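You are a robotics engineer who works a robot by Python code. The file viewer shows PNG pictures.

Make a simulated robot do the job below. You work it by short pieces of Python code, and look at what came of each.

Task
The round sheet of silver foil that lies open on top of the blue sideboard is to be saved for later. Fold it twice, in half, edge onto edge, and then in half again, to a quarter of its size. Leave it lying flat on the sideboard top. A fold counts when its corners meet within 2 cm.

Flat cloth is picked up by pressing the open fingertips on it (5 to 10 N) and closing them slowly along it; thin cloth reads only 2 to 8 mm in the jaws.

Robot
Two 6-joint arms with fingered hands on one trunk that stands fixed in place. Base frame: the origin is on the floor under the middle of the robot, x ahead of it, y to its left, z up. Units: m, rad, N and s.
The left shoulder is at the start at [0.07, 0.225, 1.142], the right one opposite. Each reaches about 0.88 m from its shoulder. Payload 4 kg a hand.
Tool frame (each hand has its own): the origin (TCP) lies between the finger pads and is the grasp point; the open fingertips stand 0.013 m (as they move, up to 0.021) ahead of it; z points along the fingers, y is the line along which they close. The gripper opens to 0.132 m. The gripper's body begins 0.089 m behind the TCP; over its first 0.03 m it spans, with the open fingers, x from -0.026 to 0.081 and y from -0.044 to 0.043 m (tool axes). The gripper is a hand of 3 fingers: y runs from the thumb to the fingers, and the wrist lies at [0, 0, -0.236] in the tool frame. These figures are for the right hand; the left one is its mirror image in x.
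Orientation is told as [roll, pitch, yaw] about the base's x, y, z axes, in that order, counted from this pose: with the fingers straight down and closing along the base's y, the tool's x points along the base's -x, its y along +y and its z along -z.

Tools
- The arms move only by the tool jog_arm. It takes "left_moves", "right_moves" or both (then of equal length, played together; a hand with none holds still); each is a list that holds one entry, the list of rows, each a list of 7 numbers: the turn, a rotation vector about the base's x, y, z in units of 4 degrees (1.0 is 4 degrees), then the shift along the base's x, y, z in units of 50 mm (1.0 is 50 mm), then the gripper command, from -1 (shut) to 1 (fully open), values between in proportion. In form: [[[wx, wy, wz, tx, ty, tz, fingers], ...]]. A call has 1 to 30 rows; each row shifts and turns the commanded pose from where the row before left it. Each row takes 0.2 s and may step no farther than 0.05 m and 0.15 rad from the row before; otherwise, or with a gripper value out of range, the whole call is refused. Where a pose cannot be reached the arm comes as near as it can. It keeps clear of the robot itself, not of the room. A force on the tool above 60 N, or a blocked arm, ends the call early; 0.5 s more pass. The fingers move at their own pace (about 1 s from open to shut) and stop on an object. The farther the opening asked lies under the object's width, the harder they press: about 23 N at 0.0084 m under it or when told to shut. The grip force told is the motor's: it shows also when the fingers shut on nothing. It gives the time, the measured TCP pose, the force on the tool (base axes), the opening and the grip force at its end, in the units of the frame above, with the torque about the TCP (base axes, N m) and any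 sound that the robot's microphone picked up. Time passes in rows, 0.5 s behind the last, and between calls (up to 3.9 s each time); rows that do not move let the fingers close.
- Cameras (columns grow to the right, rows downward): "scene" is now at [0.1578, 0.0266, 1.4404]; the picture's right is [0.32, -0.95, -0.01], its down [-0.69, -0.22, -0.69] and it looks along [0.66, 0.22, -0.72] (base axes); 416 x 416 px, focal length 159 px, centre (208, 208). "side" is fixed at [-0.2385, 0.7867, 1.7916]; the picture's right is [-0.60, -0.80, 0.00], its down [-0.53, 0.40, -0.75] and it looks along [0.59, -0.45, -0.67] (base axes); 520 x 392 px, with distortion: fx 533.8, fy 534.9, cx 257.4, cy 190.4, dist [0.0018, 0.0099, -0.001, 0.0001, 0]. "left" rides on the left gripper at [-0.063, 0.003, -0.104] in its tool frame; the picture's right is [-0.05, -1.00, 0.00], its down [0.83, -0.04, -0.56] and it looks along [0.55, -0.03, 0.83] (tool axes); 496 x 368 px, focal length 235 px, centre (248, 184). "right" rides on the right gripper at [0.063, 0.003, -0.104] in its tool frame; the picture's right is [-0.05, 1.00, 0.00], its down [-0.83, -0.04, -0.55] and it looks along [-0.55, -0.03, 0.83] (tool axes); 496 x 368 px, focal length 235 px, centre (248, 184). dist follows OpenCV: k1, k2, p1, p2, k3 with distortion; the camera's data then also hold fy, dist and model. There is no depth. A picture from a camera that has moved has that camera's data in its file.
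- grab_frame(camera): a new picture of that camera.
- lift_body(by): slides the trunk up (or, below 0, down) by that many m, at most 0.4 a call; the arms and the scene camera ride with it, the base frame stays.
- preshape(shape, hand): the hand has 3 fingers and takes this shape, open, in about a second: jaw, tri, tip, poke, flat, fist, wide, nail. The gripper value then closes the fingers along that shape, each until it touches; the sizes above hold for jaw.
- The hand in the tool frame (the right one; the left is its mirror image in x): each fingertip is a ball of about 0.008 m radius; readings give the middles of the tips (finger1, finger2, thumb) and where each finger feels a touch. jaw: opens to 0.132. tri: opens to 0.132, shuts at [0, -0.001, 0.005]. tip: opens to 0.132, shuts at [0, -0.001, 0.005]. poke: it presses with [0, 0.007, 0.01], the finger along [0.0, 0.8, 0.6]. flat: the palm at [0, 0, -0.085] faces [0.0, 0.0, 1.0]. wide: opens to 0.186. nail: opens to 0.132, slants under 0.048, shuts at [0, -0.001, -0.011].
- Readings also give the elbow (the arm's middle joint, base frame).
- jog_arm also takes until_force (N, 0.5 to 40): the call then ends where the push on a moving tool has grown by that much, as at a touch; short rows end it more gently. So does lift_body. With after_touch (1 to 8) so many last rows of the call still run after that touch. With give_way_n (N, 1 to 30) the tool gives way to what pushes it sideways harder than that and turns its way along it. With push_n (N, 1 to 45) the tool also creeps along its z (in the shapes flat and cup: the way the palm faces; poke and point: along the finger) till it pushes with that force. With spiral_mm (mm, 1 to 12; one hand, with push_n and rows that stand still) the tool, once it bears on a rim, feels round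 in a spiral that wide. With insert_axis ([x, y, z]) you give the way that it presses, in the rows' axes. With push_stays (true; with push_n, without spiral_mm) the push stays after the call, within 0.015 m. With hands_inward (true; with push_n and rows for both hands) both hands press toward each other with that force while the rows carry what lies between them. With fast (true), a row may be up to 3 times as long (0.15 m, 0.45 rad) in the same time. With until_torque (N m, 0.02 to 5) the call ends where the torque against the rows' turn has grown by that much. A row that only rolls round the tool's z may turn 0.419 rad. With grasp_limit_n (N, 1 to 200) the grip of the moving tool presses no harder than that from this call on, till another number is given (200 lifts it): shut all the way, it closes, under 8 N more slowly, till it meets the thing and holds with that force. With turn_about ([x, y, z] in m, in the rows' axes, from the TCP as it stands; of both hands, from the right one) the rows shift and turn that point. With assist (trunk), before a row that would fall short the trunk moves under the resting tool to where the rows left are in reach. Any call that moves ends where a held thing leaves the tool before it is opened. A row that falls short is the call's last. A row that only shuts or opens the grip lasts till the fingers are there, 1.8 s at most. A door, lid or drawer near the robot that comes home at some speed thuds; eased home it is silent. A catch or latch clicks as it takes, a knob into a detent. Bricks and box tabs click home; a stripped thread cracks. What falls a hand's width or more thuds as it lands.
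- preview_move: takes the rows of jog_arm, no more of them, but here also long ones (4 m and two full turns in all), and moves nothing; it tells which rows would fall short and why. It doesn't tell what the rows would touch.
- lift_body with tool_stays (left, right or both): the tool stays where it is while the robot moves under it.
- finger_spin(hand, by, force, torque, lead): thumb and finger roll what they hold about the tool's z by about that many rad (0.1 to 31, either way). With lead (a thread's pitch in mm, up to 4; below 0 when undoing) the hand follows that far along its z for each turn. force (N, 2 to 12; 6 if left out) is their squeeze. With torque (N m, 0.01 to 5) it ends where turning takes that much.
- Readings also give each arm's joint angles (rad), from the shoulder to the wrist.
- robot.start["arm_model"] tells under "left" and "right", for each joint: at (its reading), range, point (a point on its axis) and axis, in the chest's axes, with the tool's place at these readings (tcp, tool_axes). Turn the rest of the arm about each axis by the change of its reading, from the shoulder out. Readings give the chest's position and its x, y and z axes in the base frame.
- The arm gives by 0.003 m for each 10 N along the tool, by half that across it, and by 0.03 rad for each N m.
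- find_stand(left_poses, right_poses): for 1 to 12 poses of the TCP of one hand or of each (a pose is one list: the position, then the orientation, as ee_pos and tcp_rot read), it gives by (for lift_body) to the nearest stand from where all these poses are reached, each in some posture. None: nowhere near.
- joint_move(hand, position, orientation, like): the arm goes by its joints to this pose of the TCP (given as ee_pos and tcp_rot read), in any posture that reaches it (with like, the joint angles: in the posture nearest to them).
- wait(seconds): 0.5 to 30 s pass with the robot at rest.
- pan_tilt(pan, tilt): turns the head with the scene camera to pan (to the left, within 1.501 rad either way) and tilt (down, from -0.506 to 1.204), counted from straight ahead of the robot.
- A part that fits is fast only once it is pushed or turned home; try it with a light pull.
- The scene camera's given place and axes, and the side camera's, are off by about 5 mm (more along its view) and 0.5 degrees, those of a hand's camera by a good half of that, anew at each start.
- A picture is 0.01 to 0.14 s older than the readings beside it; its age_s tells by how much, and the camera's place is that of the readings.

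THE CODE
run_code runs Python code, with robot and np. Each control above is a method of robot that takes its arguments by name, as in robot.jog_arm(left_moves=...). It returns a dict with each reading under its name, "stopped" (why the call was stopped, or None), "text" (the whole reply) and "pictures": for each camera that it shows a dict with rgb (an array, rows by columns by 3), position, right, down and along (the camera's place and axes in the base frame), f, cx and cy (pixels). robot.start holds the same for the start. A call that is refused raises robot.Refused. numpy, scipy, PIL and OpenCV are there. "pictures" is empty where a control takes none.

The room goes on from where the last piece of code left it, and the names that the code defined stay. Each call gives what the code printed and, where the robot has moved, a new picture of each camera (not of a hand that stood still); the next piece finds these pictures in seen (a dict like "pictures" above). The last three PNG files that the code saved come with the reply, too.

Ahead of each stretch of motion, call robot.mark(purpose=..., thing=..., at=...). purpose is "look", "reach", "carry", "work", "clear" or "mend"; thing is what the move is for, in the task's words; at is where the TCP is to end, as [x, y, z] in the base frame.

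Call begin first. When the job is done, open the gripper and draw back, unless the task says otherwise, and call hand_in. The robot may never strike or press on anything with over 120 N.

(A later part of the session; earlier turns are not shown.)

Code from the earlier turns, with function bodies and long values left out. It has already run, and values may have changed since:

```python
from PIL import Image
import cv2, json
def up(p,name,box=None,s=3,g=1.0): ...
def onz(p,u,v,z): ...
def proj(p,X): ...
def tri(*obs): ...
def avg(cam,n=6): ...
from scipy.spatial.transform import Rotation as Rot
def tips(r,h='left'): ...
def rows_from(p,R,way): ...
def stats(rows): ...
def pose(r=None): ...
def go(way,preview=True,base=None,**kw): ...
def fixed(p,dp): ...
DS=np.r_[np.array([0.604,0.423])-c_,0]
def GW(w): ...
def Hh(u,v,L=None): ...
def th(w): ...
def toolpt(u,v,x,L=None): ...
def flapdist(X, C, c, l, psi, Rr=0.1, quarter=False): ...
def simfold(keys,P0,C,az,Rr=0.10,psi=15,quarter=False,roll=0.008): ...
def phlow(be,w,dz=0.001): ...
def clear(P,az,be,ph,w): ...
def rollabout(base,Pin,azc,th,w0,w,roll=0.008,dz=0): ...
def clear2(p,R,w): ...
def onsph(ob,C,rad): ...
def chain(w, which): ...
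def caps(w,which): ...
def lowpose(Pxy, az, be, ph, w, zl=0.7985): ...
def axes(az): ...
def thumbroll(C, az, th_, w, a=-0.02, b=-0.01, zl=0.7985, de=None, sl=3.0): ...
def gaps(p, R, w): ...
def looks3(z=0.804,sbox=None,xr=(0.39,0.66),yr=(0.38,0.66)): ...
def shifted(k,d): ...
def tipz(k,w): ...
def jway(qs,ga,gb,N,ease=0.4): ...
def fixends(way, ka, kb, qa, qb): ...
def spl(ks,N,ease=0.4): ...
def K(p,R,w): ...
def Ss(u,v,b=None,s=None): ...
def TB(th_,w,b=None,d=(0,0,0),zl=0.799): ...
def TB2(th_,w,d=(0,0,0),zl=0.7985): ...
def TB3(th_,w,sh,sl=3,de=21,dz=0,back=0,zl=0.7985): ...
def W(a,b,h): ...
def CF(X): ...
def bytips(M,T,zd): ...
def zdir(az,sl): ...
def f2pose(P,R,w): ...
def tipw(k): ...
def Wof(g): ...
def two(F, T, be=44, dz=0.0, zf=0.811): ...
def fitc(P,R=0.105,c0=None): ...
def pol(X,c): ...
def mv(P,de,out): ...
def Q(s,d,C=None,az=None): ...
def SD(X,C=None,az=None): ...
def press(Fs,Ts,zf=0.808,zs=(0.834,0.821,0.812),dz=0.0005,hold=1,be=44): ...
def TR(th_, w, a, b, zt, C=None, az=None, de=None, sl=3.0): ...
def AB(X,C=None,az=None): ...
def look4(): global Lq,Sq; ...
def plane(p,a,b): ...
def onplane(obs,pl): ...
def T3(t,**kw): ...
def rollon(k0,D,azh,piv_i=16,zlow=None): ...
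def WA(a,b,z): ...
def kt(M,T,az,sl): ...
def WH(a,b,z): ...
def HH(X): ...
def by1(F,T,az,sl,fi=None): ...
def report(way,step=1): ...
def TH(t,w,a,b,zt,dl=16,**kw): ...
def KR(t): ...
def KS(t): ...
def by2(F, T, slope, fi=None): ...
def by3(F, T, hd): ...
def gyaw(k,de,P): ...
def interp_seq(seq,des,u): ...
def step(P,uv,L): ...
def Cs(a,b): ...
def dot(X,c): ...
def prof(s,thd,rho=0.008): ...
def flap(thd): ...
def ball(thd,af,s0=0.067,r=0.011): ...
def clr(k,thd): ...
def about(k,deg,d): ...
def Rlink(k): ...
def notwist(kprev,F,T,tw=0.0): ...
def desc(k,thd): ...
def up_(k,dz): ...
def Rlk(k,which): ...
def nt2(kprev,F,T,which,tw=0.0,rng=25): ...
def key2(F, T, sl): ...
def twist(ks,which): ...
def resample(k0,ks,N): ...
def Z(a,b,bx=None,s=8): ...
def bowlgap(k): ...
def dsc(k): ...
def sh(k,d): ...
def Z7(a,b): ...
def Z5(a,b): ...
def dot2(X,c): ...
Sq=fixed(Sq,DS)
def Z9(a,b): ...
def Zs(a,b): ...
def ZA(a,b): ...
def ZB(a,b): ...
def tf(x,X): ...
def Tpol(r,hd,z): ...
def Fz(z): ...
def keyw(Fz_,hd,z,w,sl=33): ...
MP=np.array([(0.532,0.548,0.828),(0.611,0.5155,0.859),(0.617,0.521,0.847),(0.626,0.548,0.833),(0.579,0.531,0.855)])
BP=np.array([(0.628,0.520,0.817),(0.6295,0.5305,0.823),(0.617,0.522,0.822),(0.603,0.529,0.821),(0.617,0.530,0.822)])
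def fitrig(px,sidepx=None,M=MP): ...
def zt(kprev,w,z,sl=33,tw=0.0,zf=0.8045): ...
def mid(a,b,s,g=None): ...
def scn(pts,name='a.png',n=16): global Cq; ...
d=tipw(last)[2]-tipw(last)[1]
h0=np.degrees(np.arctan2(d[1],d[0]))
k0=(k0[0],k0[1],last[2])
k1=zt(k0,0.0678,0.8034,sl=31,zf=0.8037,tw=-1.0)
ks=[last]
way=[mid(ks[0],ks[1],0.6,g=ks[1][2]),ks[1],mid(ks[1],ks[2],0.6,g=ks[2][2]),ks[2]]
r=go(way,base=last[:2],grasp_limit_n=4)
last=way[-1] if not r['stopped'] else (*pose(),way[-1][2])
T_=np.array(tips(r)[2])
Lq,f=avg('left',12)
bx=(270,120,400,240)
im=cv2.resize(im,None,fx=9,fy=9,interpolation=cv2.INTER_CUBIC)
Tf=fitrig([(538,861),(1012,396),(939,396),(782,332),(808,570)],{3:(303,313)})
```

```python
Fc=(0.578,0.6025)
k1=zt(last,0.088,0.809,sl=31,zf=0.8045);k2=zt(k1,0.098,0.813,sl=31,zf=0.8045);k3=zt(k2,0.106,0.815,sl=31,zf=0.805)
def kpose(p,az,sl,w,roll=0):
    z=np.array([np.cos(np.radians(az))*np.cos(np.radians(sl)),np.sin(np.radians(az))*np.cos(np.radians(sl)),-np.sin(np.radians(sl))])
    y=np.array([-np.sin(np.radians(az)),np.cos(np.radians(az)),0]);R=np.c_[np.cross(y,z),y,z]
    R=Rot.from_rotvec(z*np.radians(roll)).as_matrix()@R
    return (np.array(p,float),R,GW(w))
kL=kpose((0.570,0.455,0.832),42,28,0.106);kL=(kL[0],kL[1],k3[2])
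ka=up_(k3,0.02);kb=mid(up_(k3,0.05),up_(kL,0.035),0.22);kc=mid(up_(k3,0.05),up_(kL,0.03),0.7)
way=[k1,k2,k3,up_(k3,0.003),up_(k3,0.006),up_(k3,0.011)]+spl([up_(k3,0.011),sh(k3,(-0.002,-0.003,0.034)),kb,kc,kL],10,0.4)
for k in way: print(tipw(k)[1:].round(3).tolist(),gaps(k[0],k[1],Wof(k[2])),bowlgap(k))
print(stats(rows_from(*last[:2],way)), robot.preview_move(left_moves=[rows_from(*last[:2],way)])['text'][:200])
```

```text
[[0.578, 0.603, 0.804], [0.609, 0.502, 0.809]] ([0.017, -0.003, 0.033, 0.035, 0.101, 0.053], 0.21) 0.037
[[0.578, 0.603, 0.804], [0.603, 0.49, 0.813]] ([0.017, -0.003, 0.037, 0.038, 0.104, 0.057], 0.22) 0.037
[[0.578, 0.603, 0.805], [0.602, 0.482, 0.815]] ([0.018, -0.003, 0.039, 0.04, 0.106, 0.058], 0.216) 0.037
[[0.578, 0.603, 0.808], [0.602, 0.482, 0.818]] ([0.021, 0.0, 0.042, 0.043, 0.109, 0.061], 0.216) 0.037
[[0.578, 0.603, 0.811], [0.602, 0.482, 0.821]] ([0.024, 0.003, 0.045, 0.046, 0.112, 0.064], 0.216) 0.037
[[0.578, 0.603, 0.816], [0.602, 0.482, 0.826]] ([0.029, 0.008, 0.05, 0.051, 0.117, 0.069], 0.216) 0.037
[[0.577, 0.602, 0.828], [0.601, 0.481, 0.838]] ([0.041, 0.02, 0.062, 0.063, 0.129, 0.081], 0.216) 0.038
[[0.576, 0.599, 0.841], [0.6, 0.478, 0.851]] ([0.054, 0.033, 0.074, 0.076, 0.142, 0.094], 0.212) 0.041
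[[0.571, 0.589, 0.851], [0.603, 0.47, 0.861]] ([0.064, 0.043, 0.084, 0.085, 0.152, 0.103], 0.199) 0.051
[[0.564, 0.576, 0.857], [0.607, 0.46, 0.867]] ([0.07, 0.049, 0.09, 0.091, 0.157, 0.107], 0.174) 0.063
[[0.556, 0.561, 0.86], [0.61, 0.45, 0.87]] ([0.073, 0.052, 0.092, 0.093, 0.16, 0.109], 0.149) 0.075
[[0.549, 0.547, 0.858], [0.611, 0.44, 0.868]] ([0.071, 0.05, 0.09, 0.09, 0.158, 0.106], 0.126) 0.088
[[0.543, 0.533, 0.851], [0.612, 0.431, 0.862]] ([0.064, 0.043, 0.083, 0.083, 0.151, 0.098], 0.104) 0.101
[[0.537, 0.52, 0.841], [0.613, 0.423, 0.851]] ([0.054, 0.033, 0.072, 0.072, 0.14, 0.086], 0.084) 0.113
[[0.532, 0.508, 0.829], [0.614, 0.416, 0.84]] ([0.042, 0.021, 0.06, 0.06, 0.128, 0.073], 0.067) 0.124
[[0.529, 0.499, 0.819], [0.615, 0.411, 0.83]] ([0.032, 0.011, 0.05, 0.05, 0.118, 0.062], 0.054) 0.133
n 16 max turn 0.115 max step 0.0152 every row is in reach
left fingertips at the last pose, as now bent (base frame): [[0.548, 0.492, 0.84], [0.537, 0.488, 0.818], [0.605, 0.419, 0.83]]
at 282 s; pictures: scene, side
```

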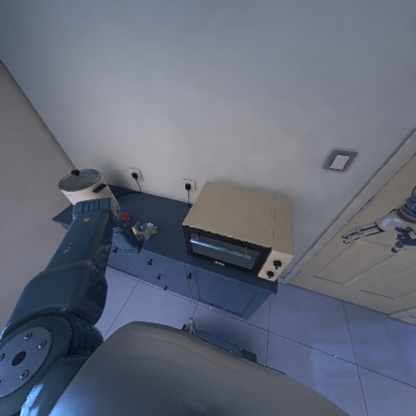

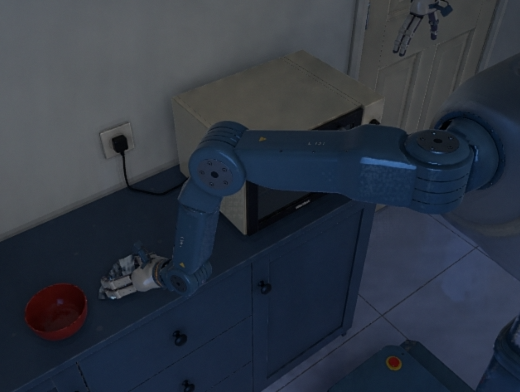

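```python
robot.mark(purpose='look',thing='silver foil: its lower layer under the flap',at=kL[0].tolist())
r=go(way[:9],base=last[:2]);assert not r['stopped'];last=way[8]
LA,f=avg('left',4)
r=go(way[9:],base=last[:2]);last=way[-1] if not r['stopped'] else (*pose(),way[-1][2])
look4();LB=Lq;up(LA,'a.png',s=2.8,g=1.6)
```

```text
stopped: None
time 284.5; ee_pos [0.5847, 0.5299, 0.863]; tcp_rot [-0.004, -1.03, 0.226]; wrist_force [-0.3, -0.3, 0.1]; torque [0.0, -0.03, 0.04]; width 0.1074; grasp_force 0.0; fingertips [[-0.0122, 0.0608, 0.0058], [0.0121, 0.0604, 0.0049], [-0.0002, -0.0636, 0.004]]; joint angles [1.744, 0.822, 0.0, 1.562, -0.578, 0.876, 1.536]; chest position [0.0252, -0.0006, 1.2915]
tips [[0.5823, 0.5917, 0.8703], [0.5694, 0.5883, 0.85], [0.6022, 0.4686, 0.8612]]
  > left joints allow a turn about the tool's z of: [4.538, -1.396]
stopped: None
time 286.3; ee_pos [0.5694, 0.4515, 0.8315]; tcp_rot [-0.019, -1.079, 0.752]; wrist_force [-1.4, 0.0, -0.6]; torque [-0.05, 0.01, -0.05]; width 0.1074; grasp_force 0.1; fingertips [[-0.0122, 0.0608, 0.0058], [0.0121, 0.0604, 0.0049], [-0.0002, -0.0636, 0.004]]; joint angles [1.593, 0.274, 0.0, 1.642, 0.438, 1.141, 1.614]; chest position [0.0252, -0.0002, 1.2915]
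tips [[0.5366, 0.5039, 0.839], [0.5279, 0.4953, 0.818], [0.6148, 0.4067, 0.8304]]
  > left joints allow a turn about the tool's z of: [4.538, -1.396]
at 286 s; pictures: scene, left, side, b.png, c.png, a.png
```

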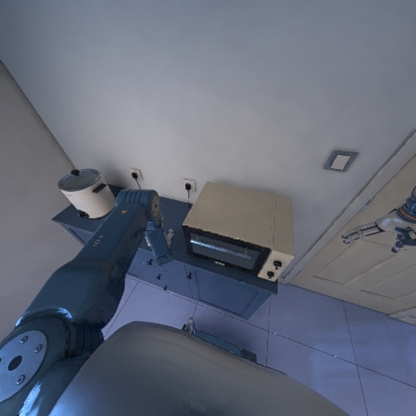

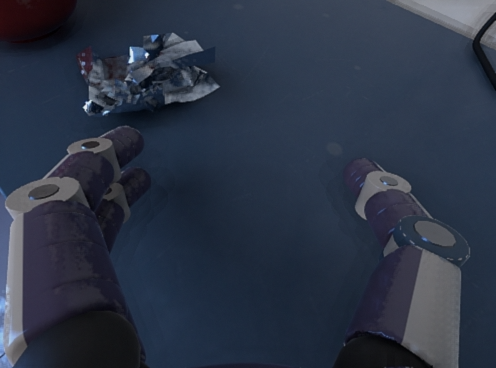

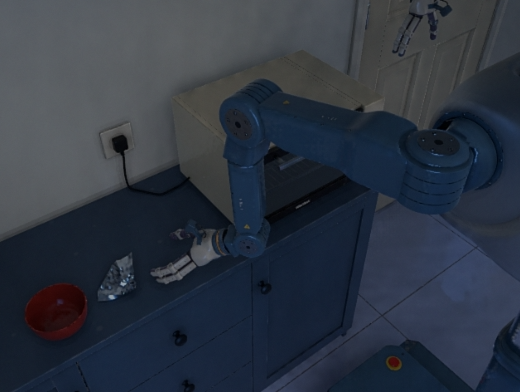

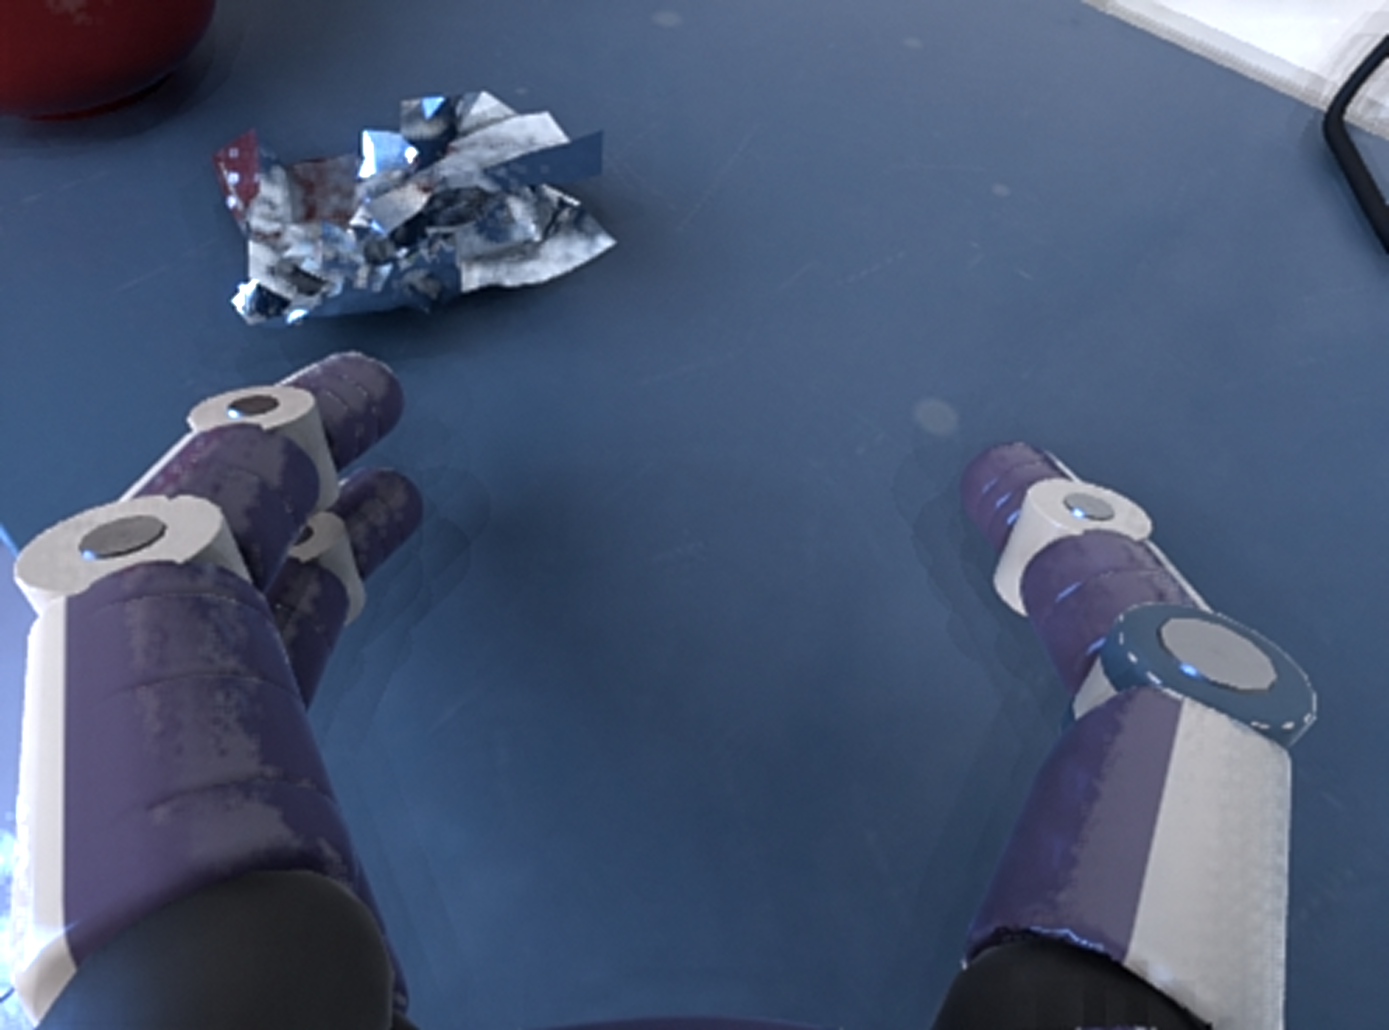

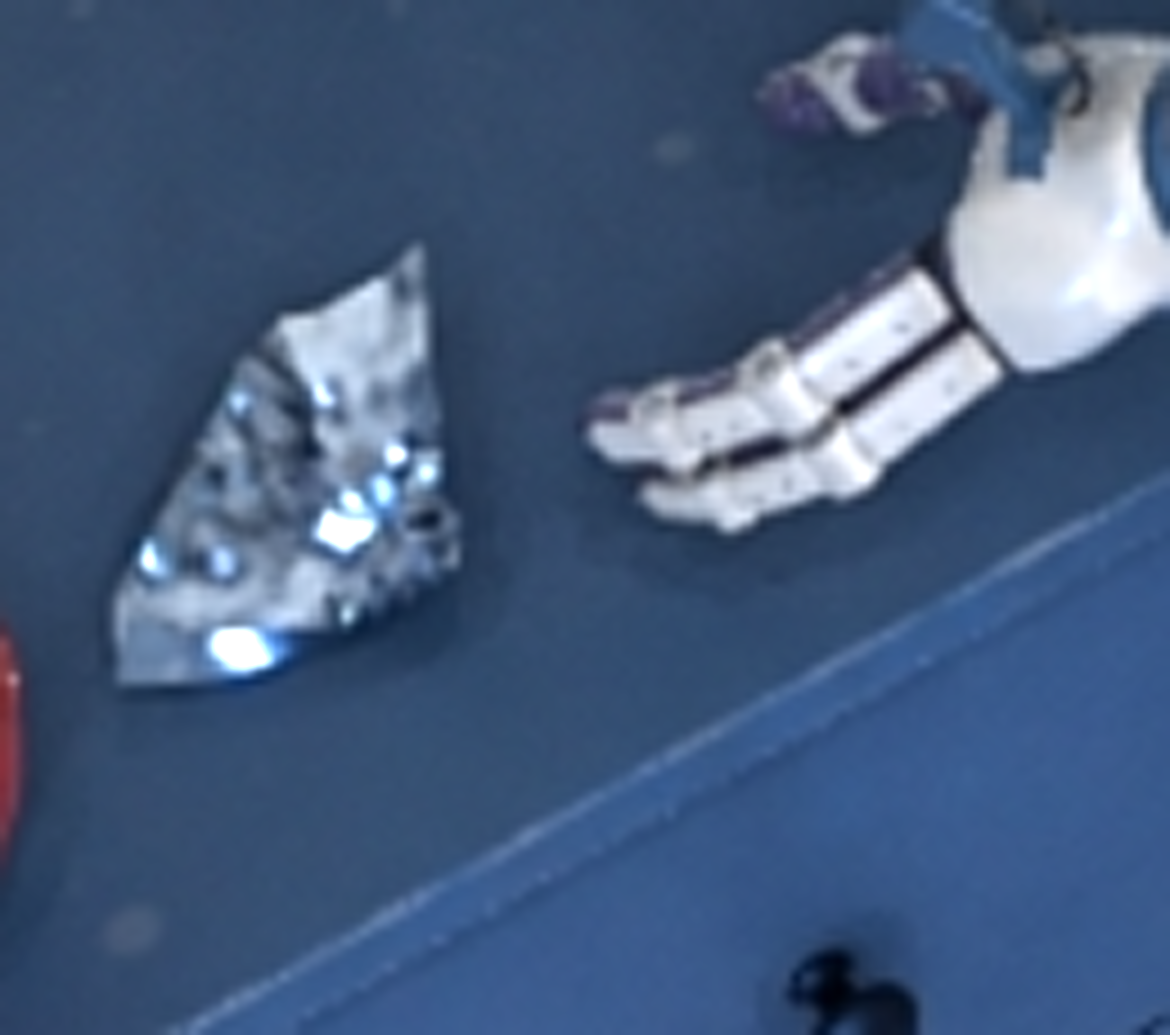

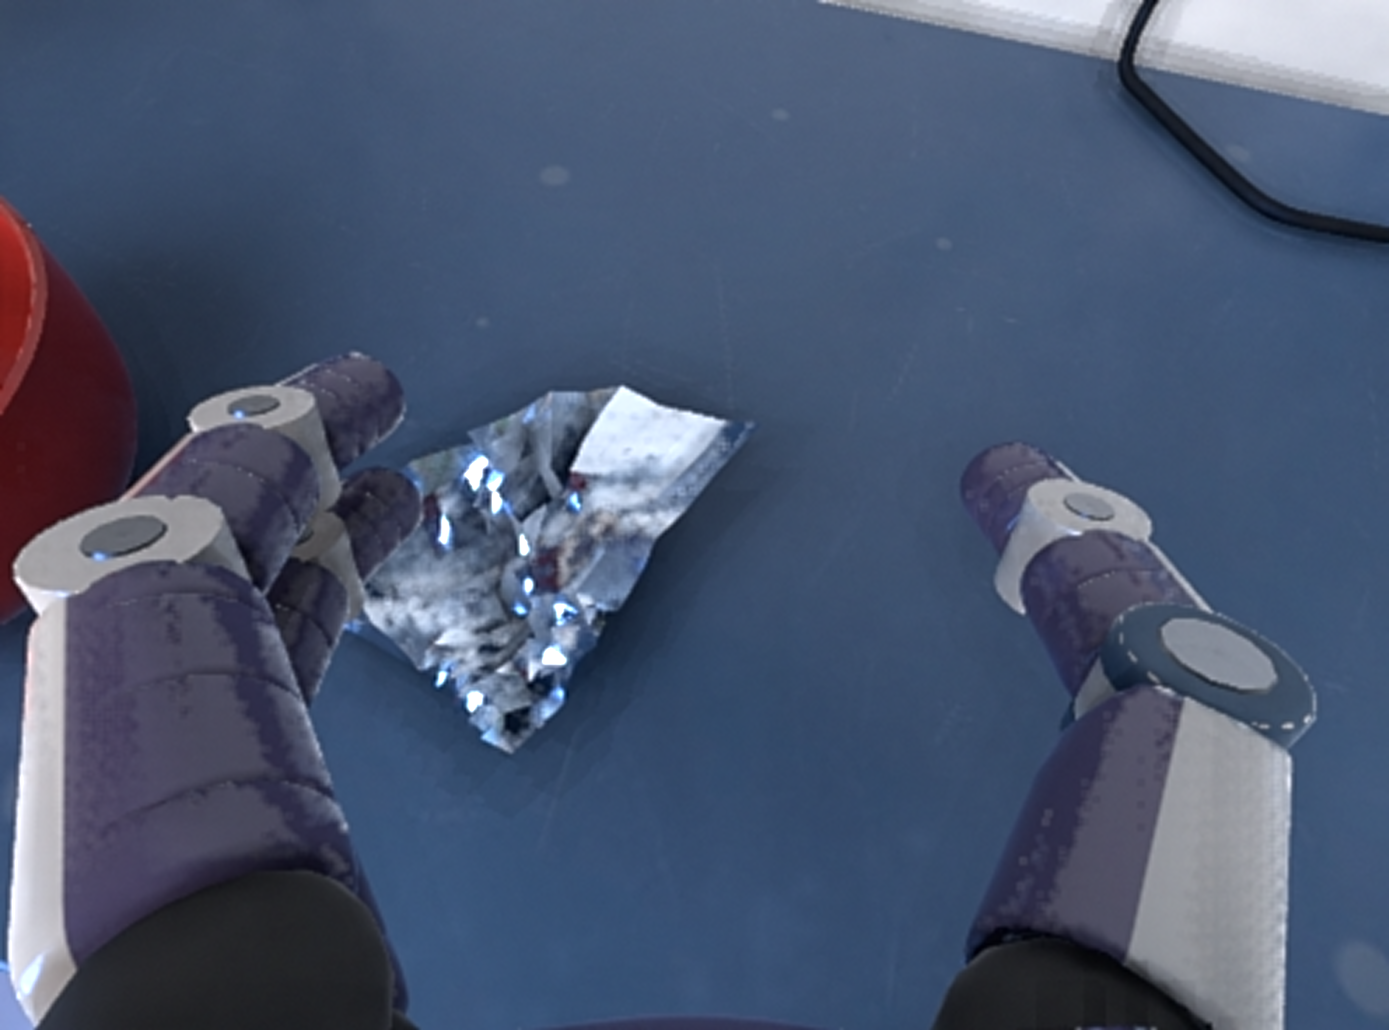

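```python
LB,f=avg('left',14);Lq=LB
BXB=(68,24,228,124);BXA=(118,128,278,278)
def gam(p,bx,s,name,top=170,gm=0.75):
    im=cv2.resize(np.asarray(p['rgb'],np.float32)[bx[1]:bx[3],bx[0]:bx[2]],None,fx=s,fy=s,interpolation=cv2.INTER_CUBIC)
    Image.fromarray((np.clip(im/top,0,1)**gm*255).astype(np.uint8)).save(name)
gam(LB,BXB,9,'a.png');gam(LA,BXA,8,'b.png')
for n,a,b in [('E',(757,424),(603,129)),('K',(726,421),(602,176)),('P',(622,387),(549,112)),('Q',(549,391),(483,91)),('R',(469,431),(401,101)),('A',(512,755),(230,300))]:
    X,e=tri(Hh(*a,LA),Hh(*b,LB));print(n,X.round(4),np.round(e,4))
for z in (0.802,0.806,0.81,0.815): print(z,[onz(*Hh(*p,LB),z).round(3).tolist() for p in [(617,242),(580,203),(545,283),(463,292)]])
```

```text
E [0.612  0.5202 0.8481] [0.001 0.001]
K [0.6199 0.5286 0.8309] [0.0012 0.0012]
P [0.625  0.5566 0.8307] [0.0008 0.0008]
Q [0.6175 0.5737 0.8318] [0.0005 0.0005]
R [0.6023 0.5901 0.8282] [0.0001 0.0001]
A [0.5333 0.5516 0.8296] [0.0006 0.0006]
0.802 [[0.628, 0.535, 0.802], [0.632, 0.555, 0.802], [0.602, 0.536, 0.802], [0.583, 0.549, 0.802]]
0.806 [[0.625, 0.531, 0.806], [0.628, 0.551, 0.806], [0.599, 0.533, 0.806], [0.581, 0.545, 0.806]]
0.81 [[0.622, 0.528, 0.81], [0.625, 0.547, 0.81], [0.597, 0.529, 0.81], [0.58, 0.541, 0.81]]
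0.815 [[0.618, 0.523, 0.815], [0.621, 0.541, 0.815], [0.594, 0.524, 0.815], [0.577, 0.536, 0.815]]
at 286 s; pictures: a.png, b.png
```

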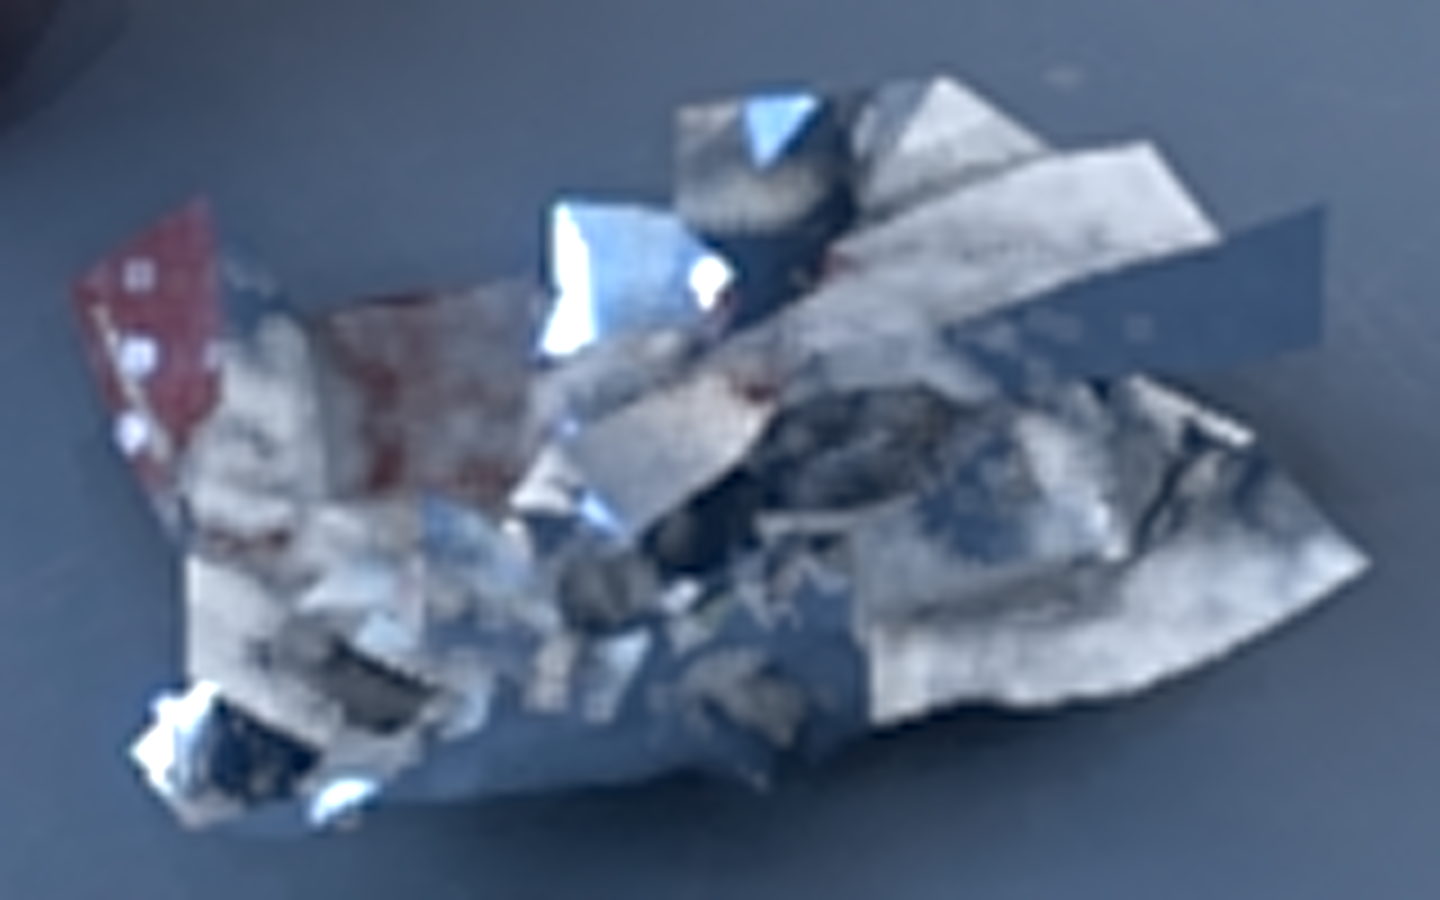

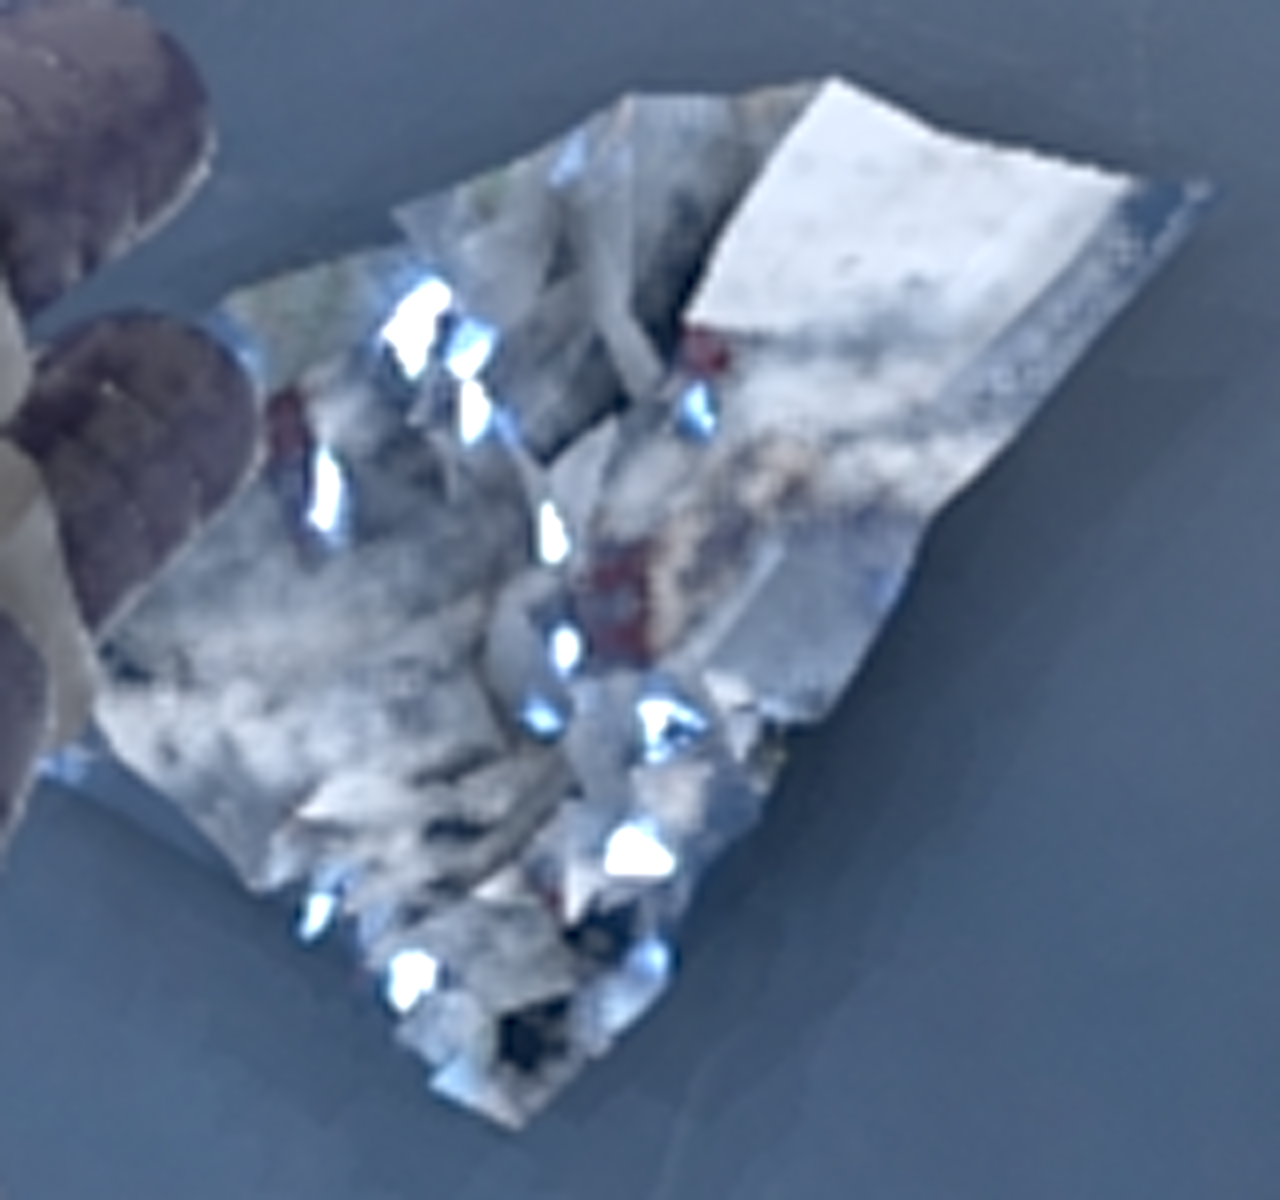

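```python
S0=fixed(robot.start['pictures']['side'],DS)
def ortho(p,z,x0=0.45,x1=0.75,y0=0.36,y1=0.70,res=0.0004):
    xs=np.arange(x1,x0,-res);ys=np.arange(y1,y0,-res);X,Y=np.meshgrid(xs,ys,indexing='ij')
    uv=proj(p,np.c_[X.ravel(),Y.ravel(),np.full(X.size,z)]).reshape(X.shape+(2,)).astype(np.float32)
    im=cv2.remap(np.asarray(p['rgb'],np.float32),uv[...,0],uv[...,1],cv2.INTER_CUBIC)
    im=np.clip(im*2.2,0,255).astype(np.uint8)
    for x in np.arange(0.45,0.76,0.05): cv2.line(im,(0,int((x1-x)/res)),(im.shape[1],int((x1-x)/res)),(255,255,0),1)
    for y in np.arange(0.40,0.71,0.05): cv2.line(im,(int((y1-y)/res),0),(int((y1-y)/res),im.shape[0]),(255,255,0),1)
    return im
Image.fromarray(np.hstack([ortho(S0,0.804),ortho(Sq,0.82)])).save('a.png')
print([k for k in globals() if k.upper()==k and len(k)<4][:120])
```

```text
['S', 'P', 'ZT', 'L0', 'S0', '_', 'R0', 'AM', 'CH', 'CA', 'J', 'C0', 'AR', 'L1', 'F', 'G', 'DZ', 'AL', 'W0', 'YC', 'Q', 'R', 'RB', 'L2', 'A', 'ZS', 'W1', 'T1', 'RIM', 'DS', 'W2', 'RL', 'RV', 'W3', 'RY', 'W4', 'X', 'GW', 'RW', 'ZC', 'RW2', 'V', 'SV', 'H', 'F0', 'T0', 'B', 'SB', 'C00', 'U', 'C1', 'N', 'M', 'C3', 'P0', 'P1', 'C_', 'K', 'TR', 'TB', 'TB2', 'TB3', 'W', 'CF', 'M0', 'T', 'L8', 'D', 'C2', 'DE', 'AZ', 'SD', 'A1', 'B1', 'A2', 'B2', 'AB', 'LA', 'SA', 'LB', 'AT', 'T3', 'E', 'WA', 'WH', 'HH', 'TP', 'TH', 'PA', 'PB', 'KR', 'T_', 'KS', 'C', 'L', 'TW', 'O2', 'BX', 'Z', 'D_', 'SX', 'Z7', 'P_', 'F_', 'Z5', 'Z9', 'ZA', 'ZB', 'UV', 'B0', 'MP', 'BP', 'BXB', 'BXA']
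at 286 s; pictures: a.png
```

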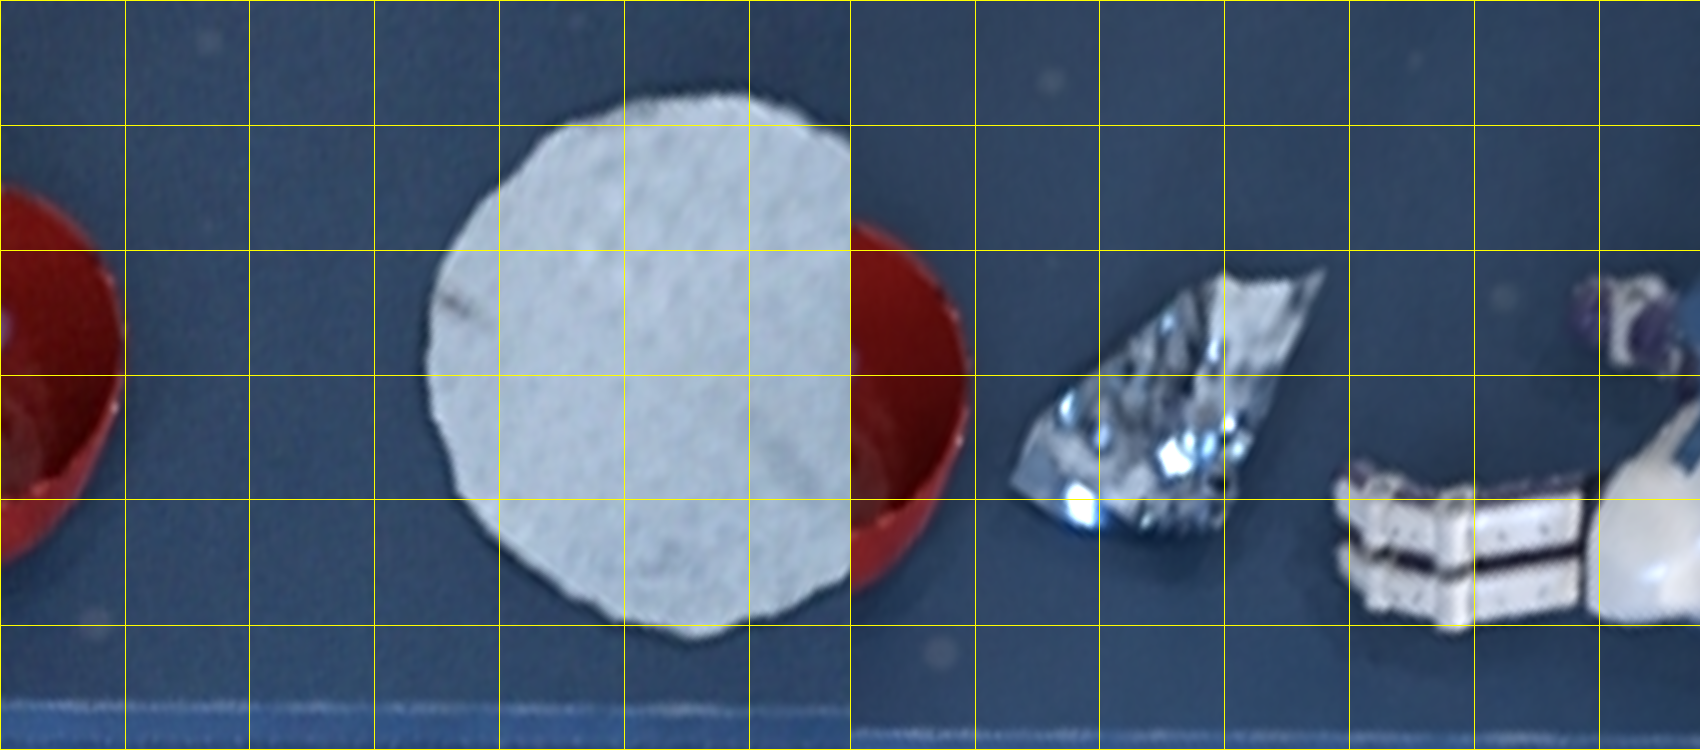

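```python
def ZB_(a,b): return (LB,(a+.5)/9+BXB[0]-.5,(b+.5)/9+BXB[1]-.5)
def ZA_(a,b): return (LA,(a+.5)/8+BXA[0]-.5,(b+.5)/8+BXA[1]-.5)
for n,o in [('C',(ZB_(70,290),Ss(118,685))),('C2',(ZB_(208,198),Ss(113,598))),('S',(ZB_(557,205),ZA_(225,298))),('G',(ZB_(775,400),ZA_(930,522))),('G2',(ZB_(940,335),ZA_(930,522))),('H',(ZB_(630,540),ZA_(825,720))),('Pin',(ZB_(835,250),ZA_(688,320))),('mid',(ZB_(1215,240),ZA_(935,130))),('E',(ZB_(1327,203),ZA_(1218,186),Ss(420,240))),('K',(ZB_(1327,345),ZA_(1135,180))),('A',(ZB_(130,752),ZA_(432,1083))),('A2',(ZB_(190,828),ZA_(520,1130))),('cr',(ZB_(185,560),ZA_(262,890))),('cr2',(ZB_(175,480),ZA_(95,700)))]:
    X,e=tri(*o);print(n,X.round(4),np.round(e,4))
for z in (0.804,0.81): print(z,[onz(*ZB_(*p),z).round(3).tolist() for p in [(320,320),(530,280),(430,400),(1370,560),(1250,445),(1135,378),(875,722),(765,785)]])
```

```text
C [0.5625 0.6347 0.8098] [0.0017 0.0017]
C2 [0.577  0.6257 0.8191] [0.0044 0.0044]
S [0.5965 0.6087 0.8138] [0.0003 0.0003]
G [0.5785 0.5351 0.843 ] [0.0012 0.0012]
G2 [0.5851 0.5343 0.8414] [0.0045 0.0045]
H [0.5657 0.539  0.8357] [0.0003 0.0003]
Pin [0.5972 0.5609 0.8318] [0.0005 0.0005]
mid [0.6234 0.547  0.8285] [0.0002 0.0002]
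E [0.6122 0.5194 0.85  ] [0.001  0.0024 0.0029]
K [0.6198 0.5282 0.8315] [0.001 0.001]
A [0.5348 0.5608 0.8223] [0. 0.]
A2 [0.5338 0.5537 0.8207] [0.0005 0.0005]
cr [0.5465 0.5797 0.8197] [0.0014 0.0014]
cr2 [0.5564 0.605  0.809 ] [0.0015 0.0015]
0.804 [[0.577, 0.624, 0.804], [0.594, 0.616, 0.804], [0.578, 0.607, 0.804], [0.626, 0.534, 0.804], [0.629, 0.552, 0.804], [0.627, 0.567, 0.804], [0.582, 0.547, 0.804], [0.571, 0.547, 0.804]]
0.81 [[0.574, 0.614, 0.81], [0.591, 0.607, 0.81], [0.576, 0.598, 0.81], [0.622, 0.528, 0.81], [0.624, 0.546, 0.81], [0.623, 0.56, 0.81], [0.58, 0.541, 0.81], [0.569, 0.541, 0.81]]
at 286 s; pictures: none, as the robot has not moved
```

```python
Fc=(0.576,0.610)
kP=key2(Fz(0.805),np.array([0.6065,0.5285,0.841]),34);dsc(kP)
kH=up_(kP,0.028)
ka=mid(up_(last,0.04),up_(kP,0.062),0.25);kb=mid(up_(last,0.055),up_(kP,0.06),0.72)
ka=(ka[0],ka[1],GW(0.098));kb=(kb[0],kb[1],GW(0.082))
way=spl([last,ka,kb,up_(kP,0.046),kH],14,0.5)
# opening in steps of over 3 mm
ws=np.r_[[Wof(last[2])],np.linspace(Wof(last[2]),Wof(kP[2]),8)[1:],[Wof(kP[2])]*6]
way=[(k[0],k[1],GW(w)) for k,w in zip(way,ws)];way[0]=(way[0][0],way[0][1],last[2]);way=[(k[0],k[1],kP[2]) if i>=7 else k for i,k in enumerate(way)]
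for k in way: print(tipw(k)[1:].round(3).tolist(),gaps(k[0],k[1],Wof(k[2]))[1],bowlgap(k))
robot.mark(purpose='reach',thing='silver foil: crease and raised flap',at=kH[0].tolist())
r=go(way,base=last[:2],grasp_limit_n=200);last=way[-1] if not r['stopped'] else (*pose(),way[-1][2])
look4();LC=Lq
print([(n,tri(Hh(*(proj(Lq,X)[0]+.5)*2.8-.5))[0].round(3) if 0 else ((proj(Lq,X)[0]+.5)*2.8).round()) for n,X in dict(E=(0.6122,0.5194,0.85),K=(0.6198,0.5282,0.8315),P=(0.625,0.5566,0.8307),T=(0.6065,0.5285,0.836),B=(0.626,0.534,0.804)).items()])
```

```text
[[0.588, 0.619, 0.824], [0.576, 0.61, 0.805], [0.606, 0.528, 0.841]] w 0.076 az 5 sl 34 tkn [0.59  0.522 0.854] fkn [0.556 0.615 0.815] [ 1.58  0.83  0.    1.26 -0.92  0.78  2.21] 0.0 0.014
Traceback (most recent call last):
  File "code268", line 10, in <module>
    for k in way: print(tipw(k)[1:].round(3).tolist(),gaps(k[0],k[1],Wof(k[2]))[1],bowlgap(k))
                        ~~~~^^^
  File "code119", line 2, in tipw
    p,R,g=k;w=Wof(g);return np.array([p+R@f(w) for f in (f1,f2,th)])
              ~~~^^^
  File "code119", line 4, in Wof
    def Wof(g): return float(np.interp(g,gs,ws))
                             ~~~~~~~~~^^^^^^^^^
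ValueError: fp and xp are not of the same length.
at 286 s; pictures: none, as the robot has not moved
```

```python
def Wof(g): return float(np.clip((g+1)*0.093,0,0.186))
ws=np.linspace(0,0.186,200)
Fc=(0.5775,0.606)
kP=key2(Fz(0.805),np.array([0.6065,0.5285,0.839]),34);dsc(kP)
kH=up_(kP,0.028)
ka=mid(up_(last,0.04),up_(kP,0.062),0.25);kb=mid(up_(last,0.055),up_(kP,0.06),0.72)
way=spl([last,ka,kb,up_(kP,0.046),kH],14,0.5)
gg=[last[2]]+list(np.linspace(last[2],kP[2],8)[1:])+[kP[2]]*6
way=[(k[0],k[1],float(g)) for k,g in zip(way,gg)]
for k in way: print(tipw(k)[1:].round(3).tolist(),gaps(k[0],k[1],Wof(k[2]))[1],bowlgap(k))
assert min(bowlgap(k) for k in way)>0.015
robot.mark(purpose='reach',thing='silver foil: crease and raised flap',at=kH[0].tolist())
r=go(way,base=last[:2],grasp_limit_n=200);last=way[-1] if not r['stopped'] else (*pose(),way[-1][2])
look4();LC=Lq
def pp(**d): print({n:((proj(Lq,X)[0]+.5)*2.8).round().tolist() for n,X in d.items()})
pp(E=(0.6122,0.5194,0.85),K=(0.6198,0.5282,0.8315),P=(0.625,0.5566,0.8307),T=(0.6065,0.5285,0.836),B=(0.626,0.534,0.804),F=(*Fc,0.808))
```

```text
[[0.589, 0.615, 0.824], [0.577, 0.606, 0.805], [0.606, 0.528, 0.839]] w 0.072 az 5 sl 34 tkn [0.591 0.521 0.852] fkn [0.557 0.612 0.815] [ 1.58  0.82  0.    1.26 -0.91  0.78  2.19] 0.0 0.016
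[[0.53, 0.503, 0.825], [0.615, 0.414, 0.837]] 0.06 0.129
[[0.533, 0.507, 0.834], [0.613, 0.419, 0.847]] 0.068 0.126
[[0.537, 0.511, 0.843], [0.612, 0.426, 0.858]] 0.077 0.121
[[0.541, 0.517, 0.853], [0.61, 0.434, 0.869]] 0.088 0.115
[[0.545, 0.524, 0.861], [0.609, 0.444, 0.878]] 0.103 0.108
[[0.55, 0.534, 0.867], [0.608, 0.455, 0.886]] 0.121 0.099
[[0.556, 0.545, 0.869], [0.607, 0.468, 0.891]] 0.144 0.089
[[0.562, 0.557, 0.87], [0.606, 0.483, 0.894]] 0.17 0.076
[[0.567, 0.573, 0.868], [0.606, 0.498, 0.895]] 0.198 0.059
[[0.572, 0.589, 0.864], [0.606, 0.512, 0.894]] 0.226 0.042
[[0.576, 0.601, 0.858], [0.606, 0.523, 0.891]] 0.246 0.028
[[0.578, 0.606, 0.85], [0.607, 0.529, 0.884]] 0.254 0.019
[[0.578, 0.607, 0.841], [0.607, 0.529, 0.875]] 0.255 0.016
[[0.577, 0.606, 0.833], [0.606, 0.528, 0.867]] 0.253 0.016
stopped: None
time 290.2; ee_pos [0.5924, 0.5688, 0.8566]; tcp_rot [-0.465, -0.9, 0.656]; wrist_force [0.1, -0.3, -0.7]; torque [0.04, -0.02, 0.01]; width 0.0711; grasp_force 0.1; fingertips [[-0.0121, 0.0436, 0.0055], [0.0124, 0.043, 0.0056], [0.0, -0.0451, 0.0038]]; joint angles [1.7, 0.89, 0.0, 1.349, -0.965, 0.73, 2.142]; chest position [0.026, -0.0001, 1.2907]
tips [[0.5913, 0.614, 0.8509], [0.5795, 0.6042, 0.8318], [0.6076, 0.5275, 0.8671]]
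  > left joints allow a turn about the tool's z of: [5.236, -0.698]
{'E': [908.0, 506.0], 'K': [838.0, 491.0], 'P': [740.0, 428.0], 'T': [835.0, 532.0], 'B': [776.0, 500.0], 'F': [460.0, 547.0]}
at 290 s; pictures: scene, left, side, b.png, c.png
```

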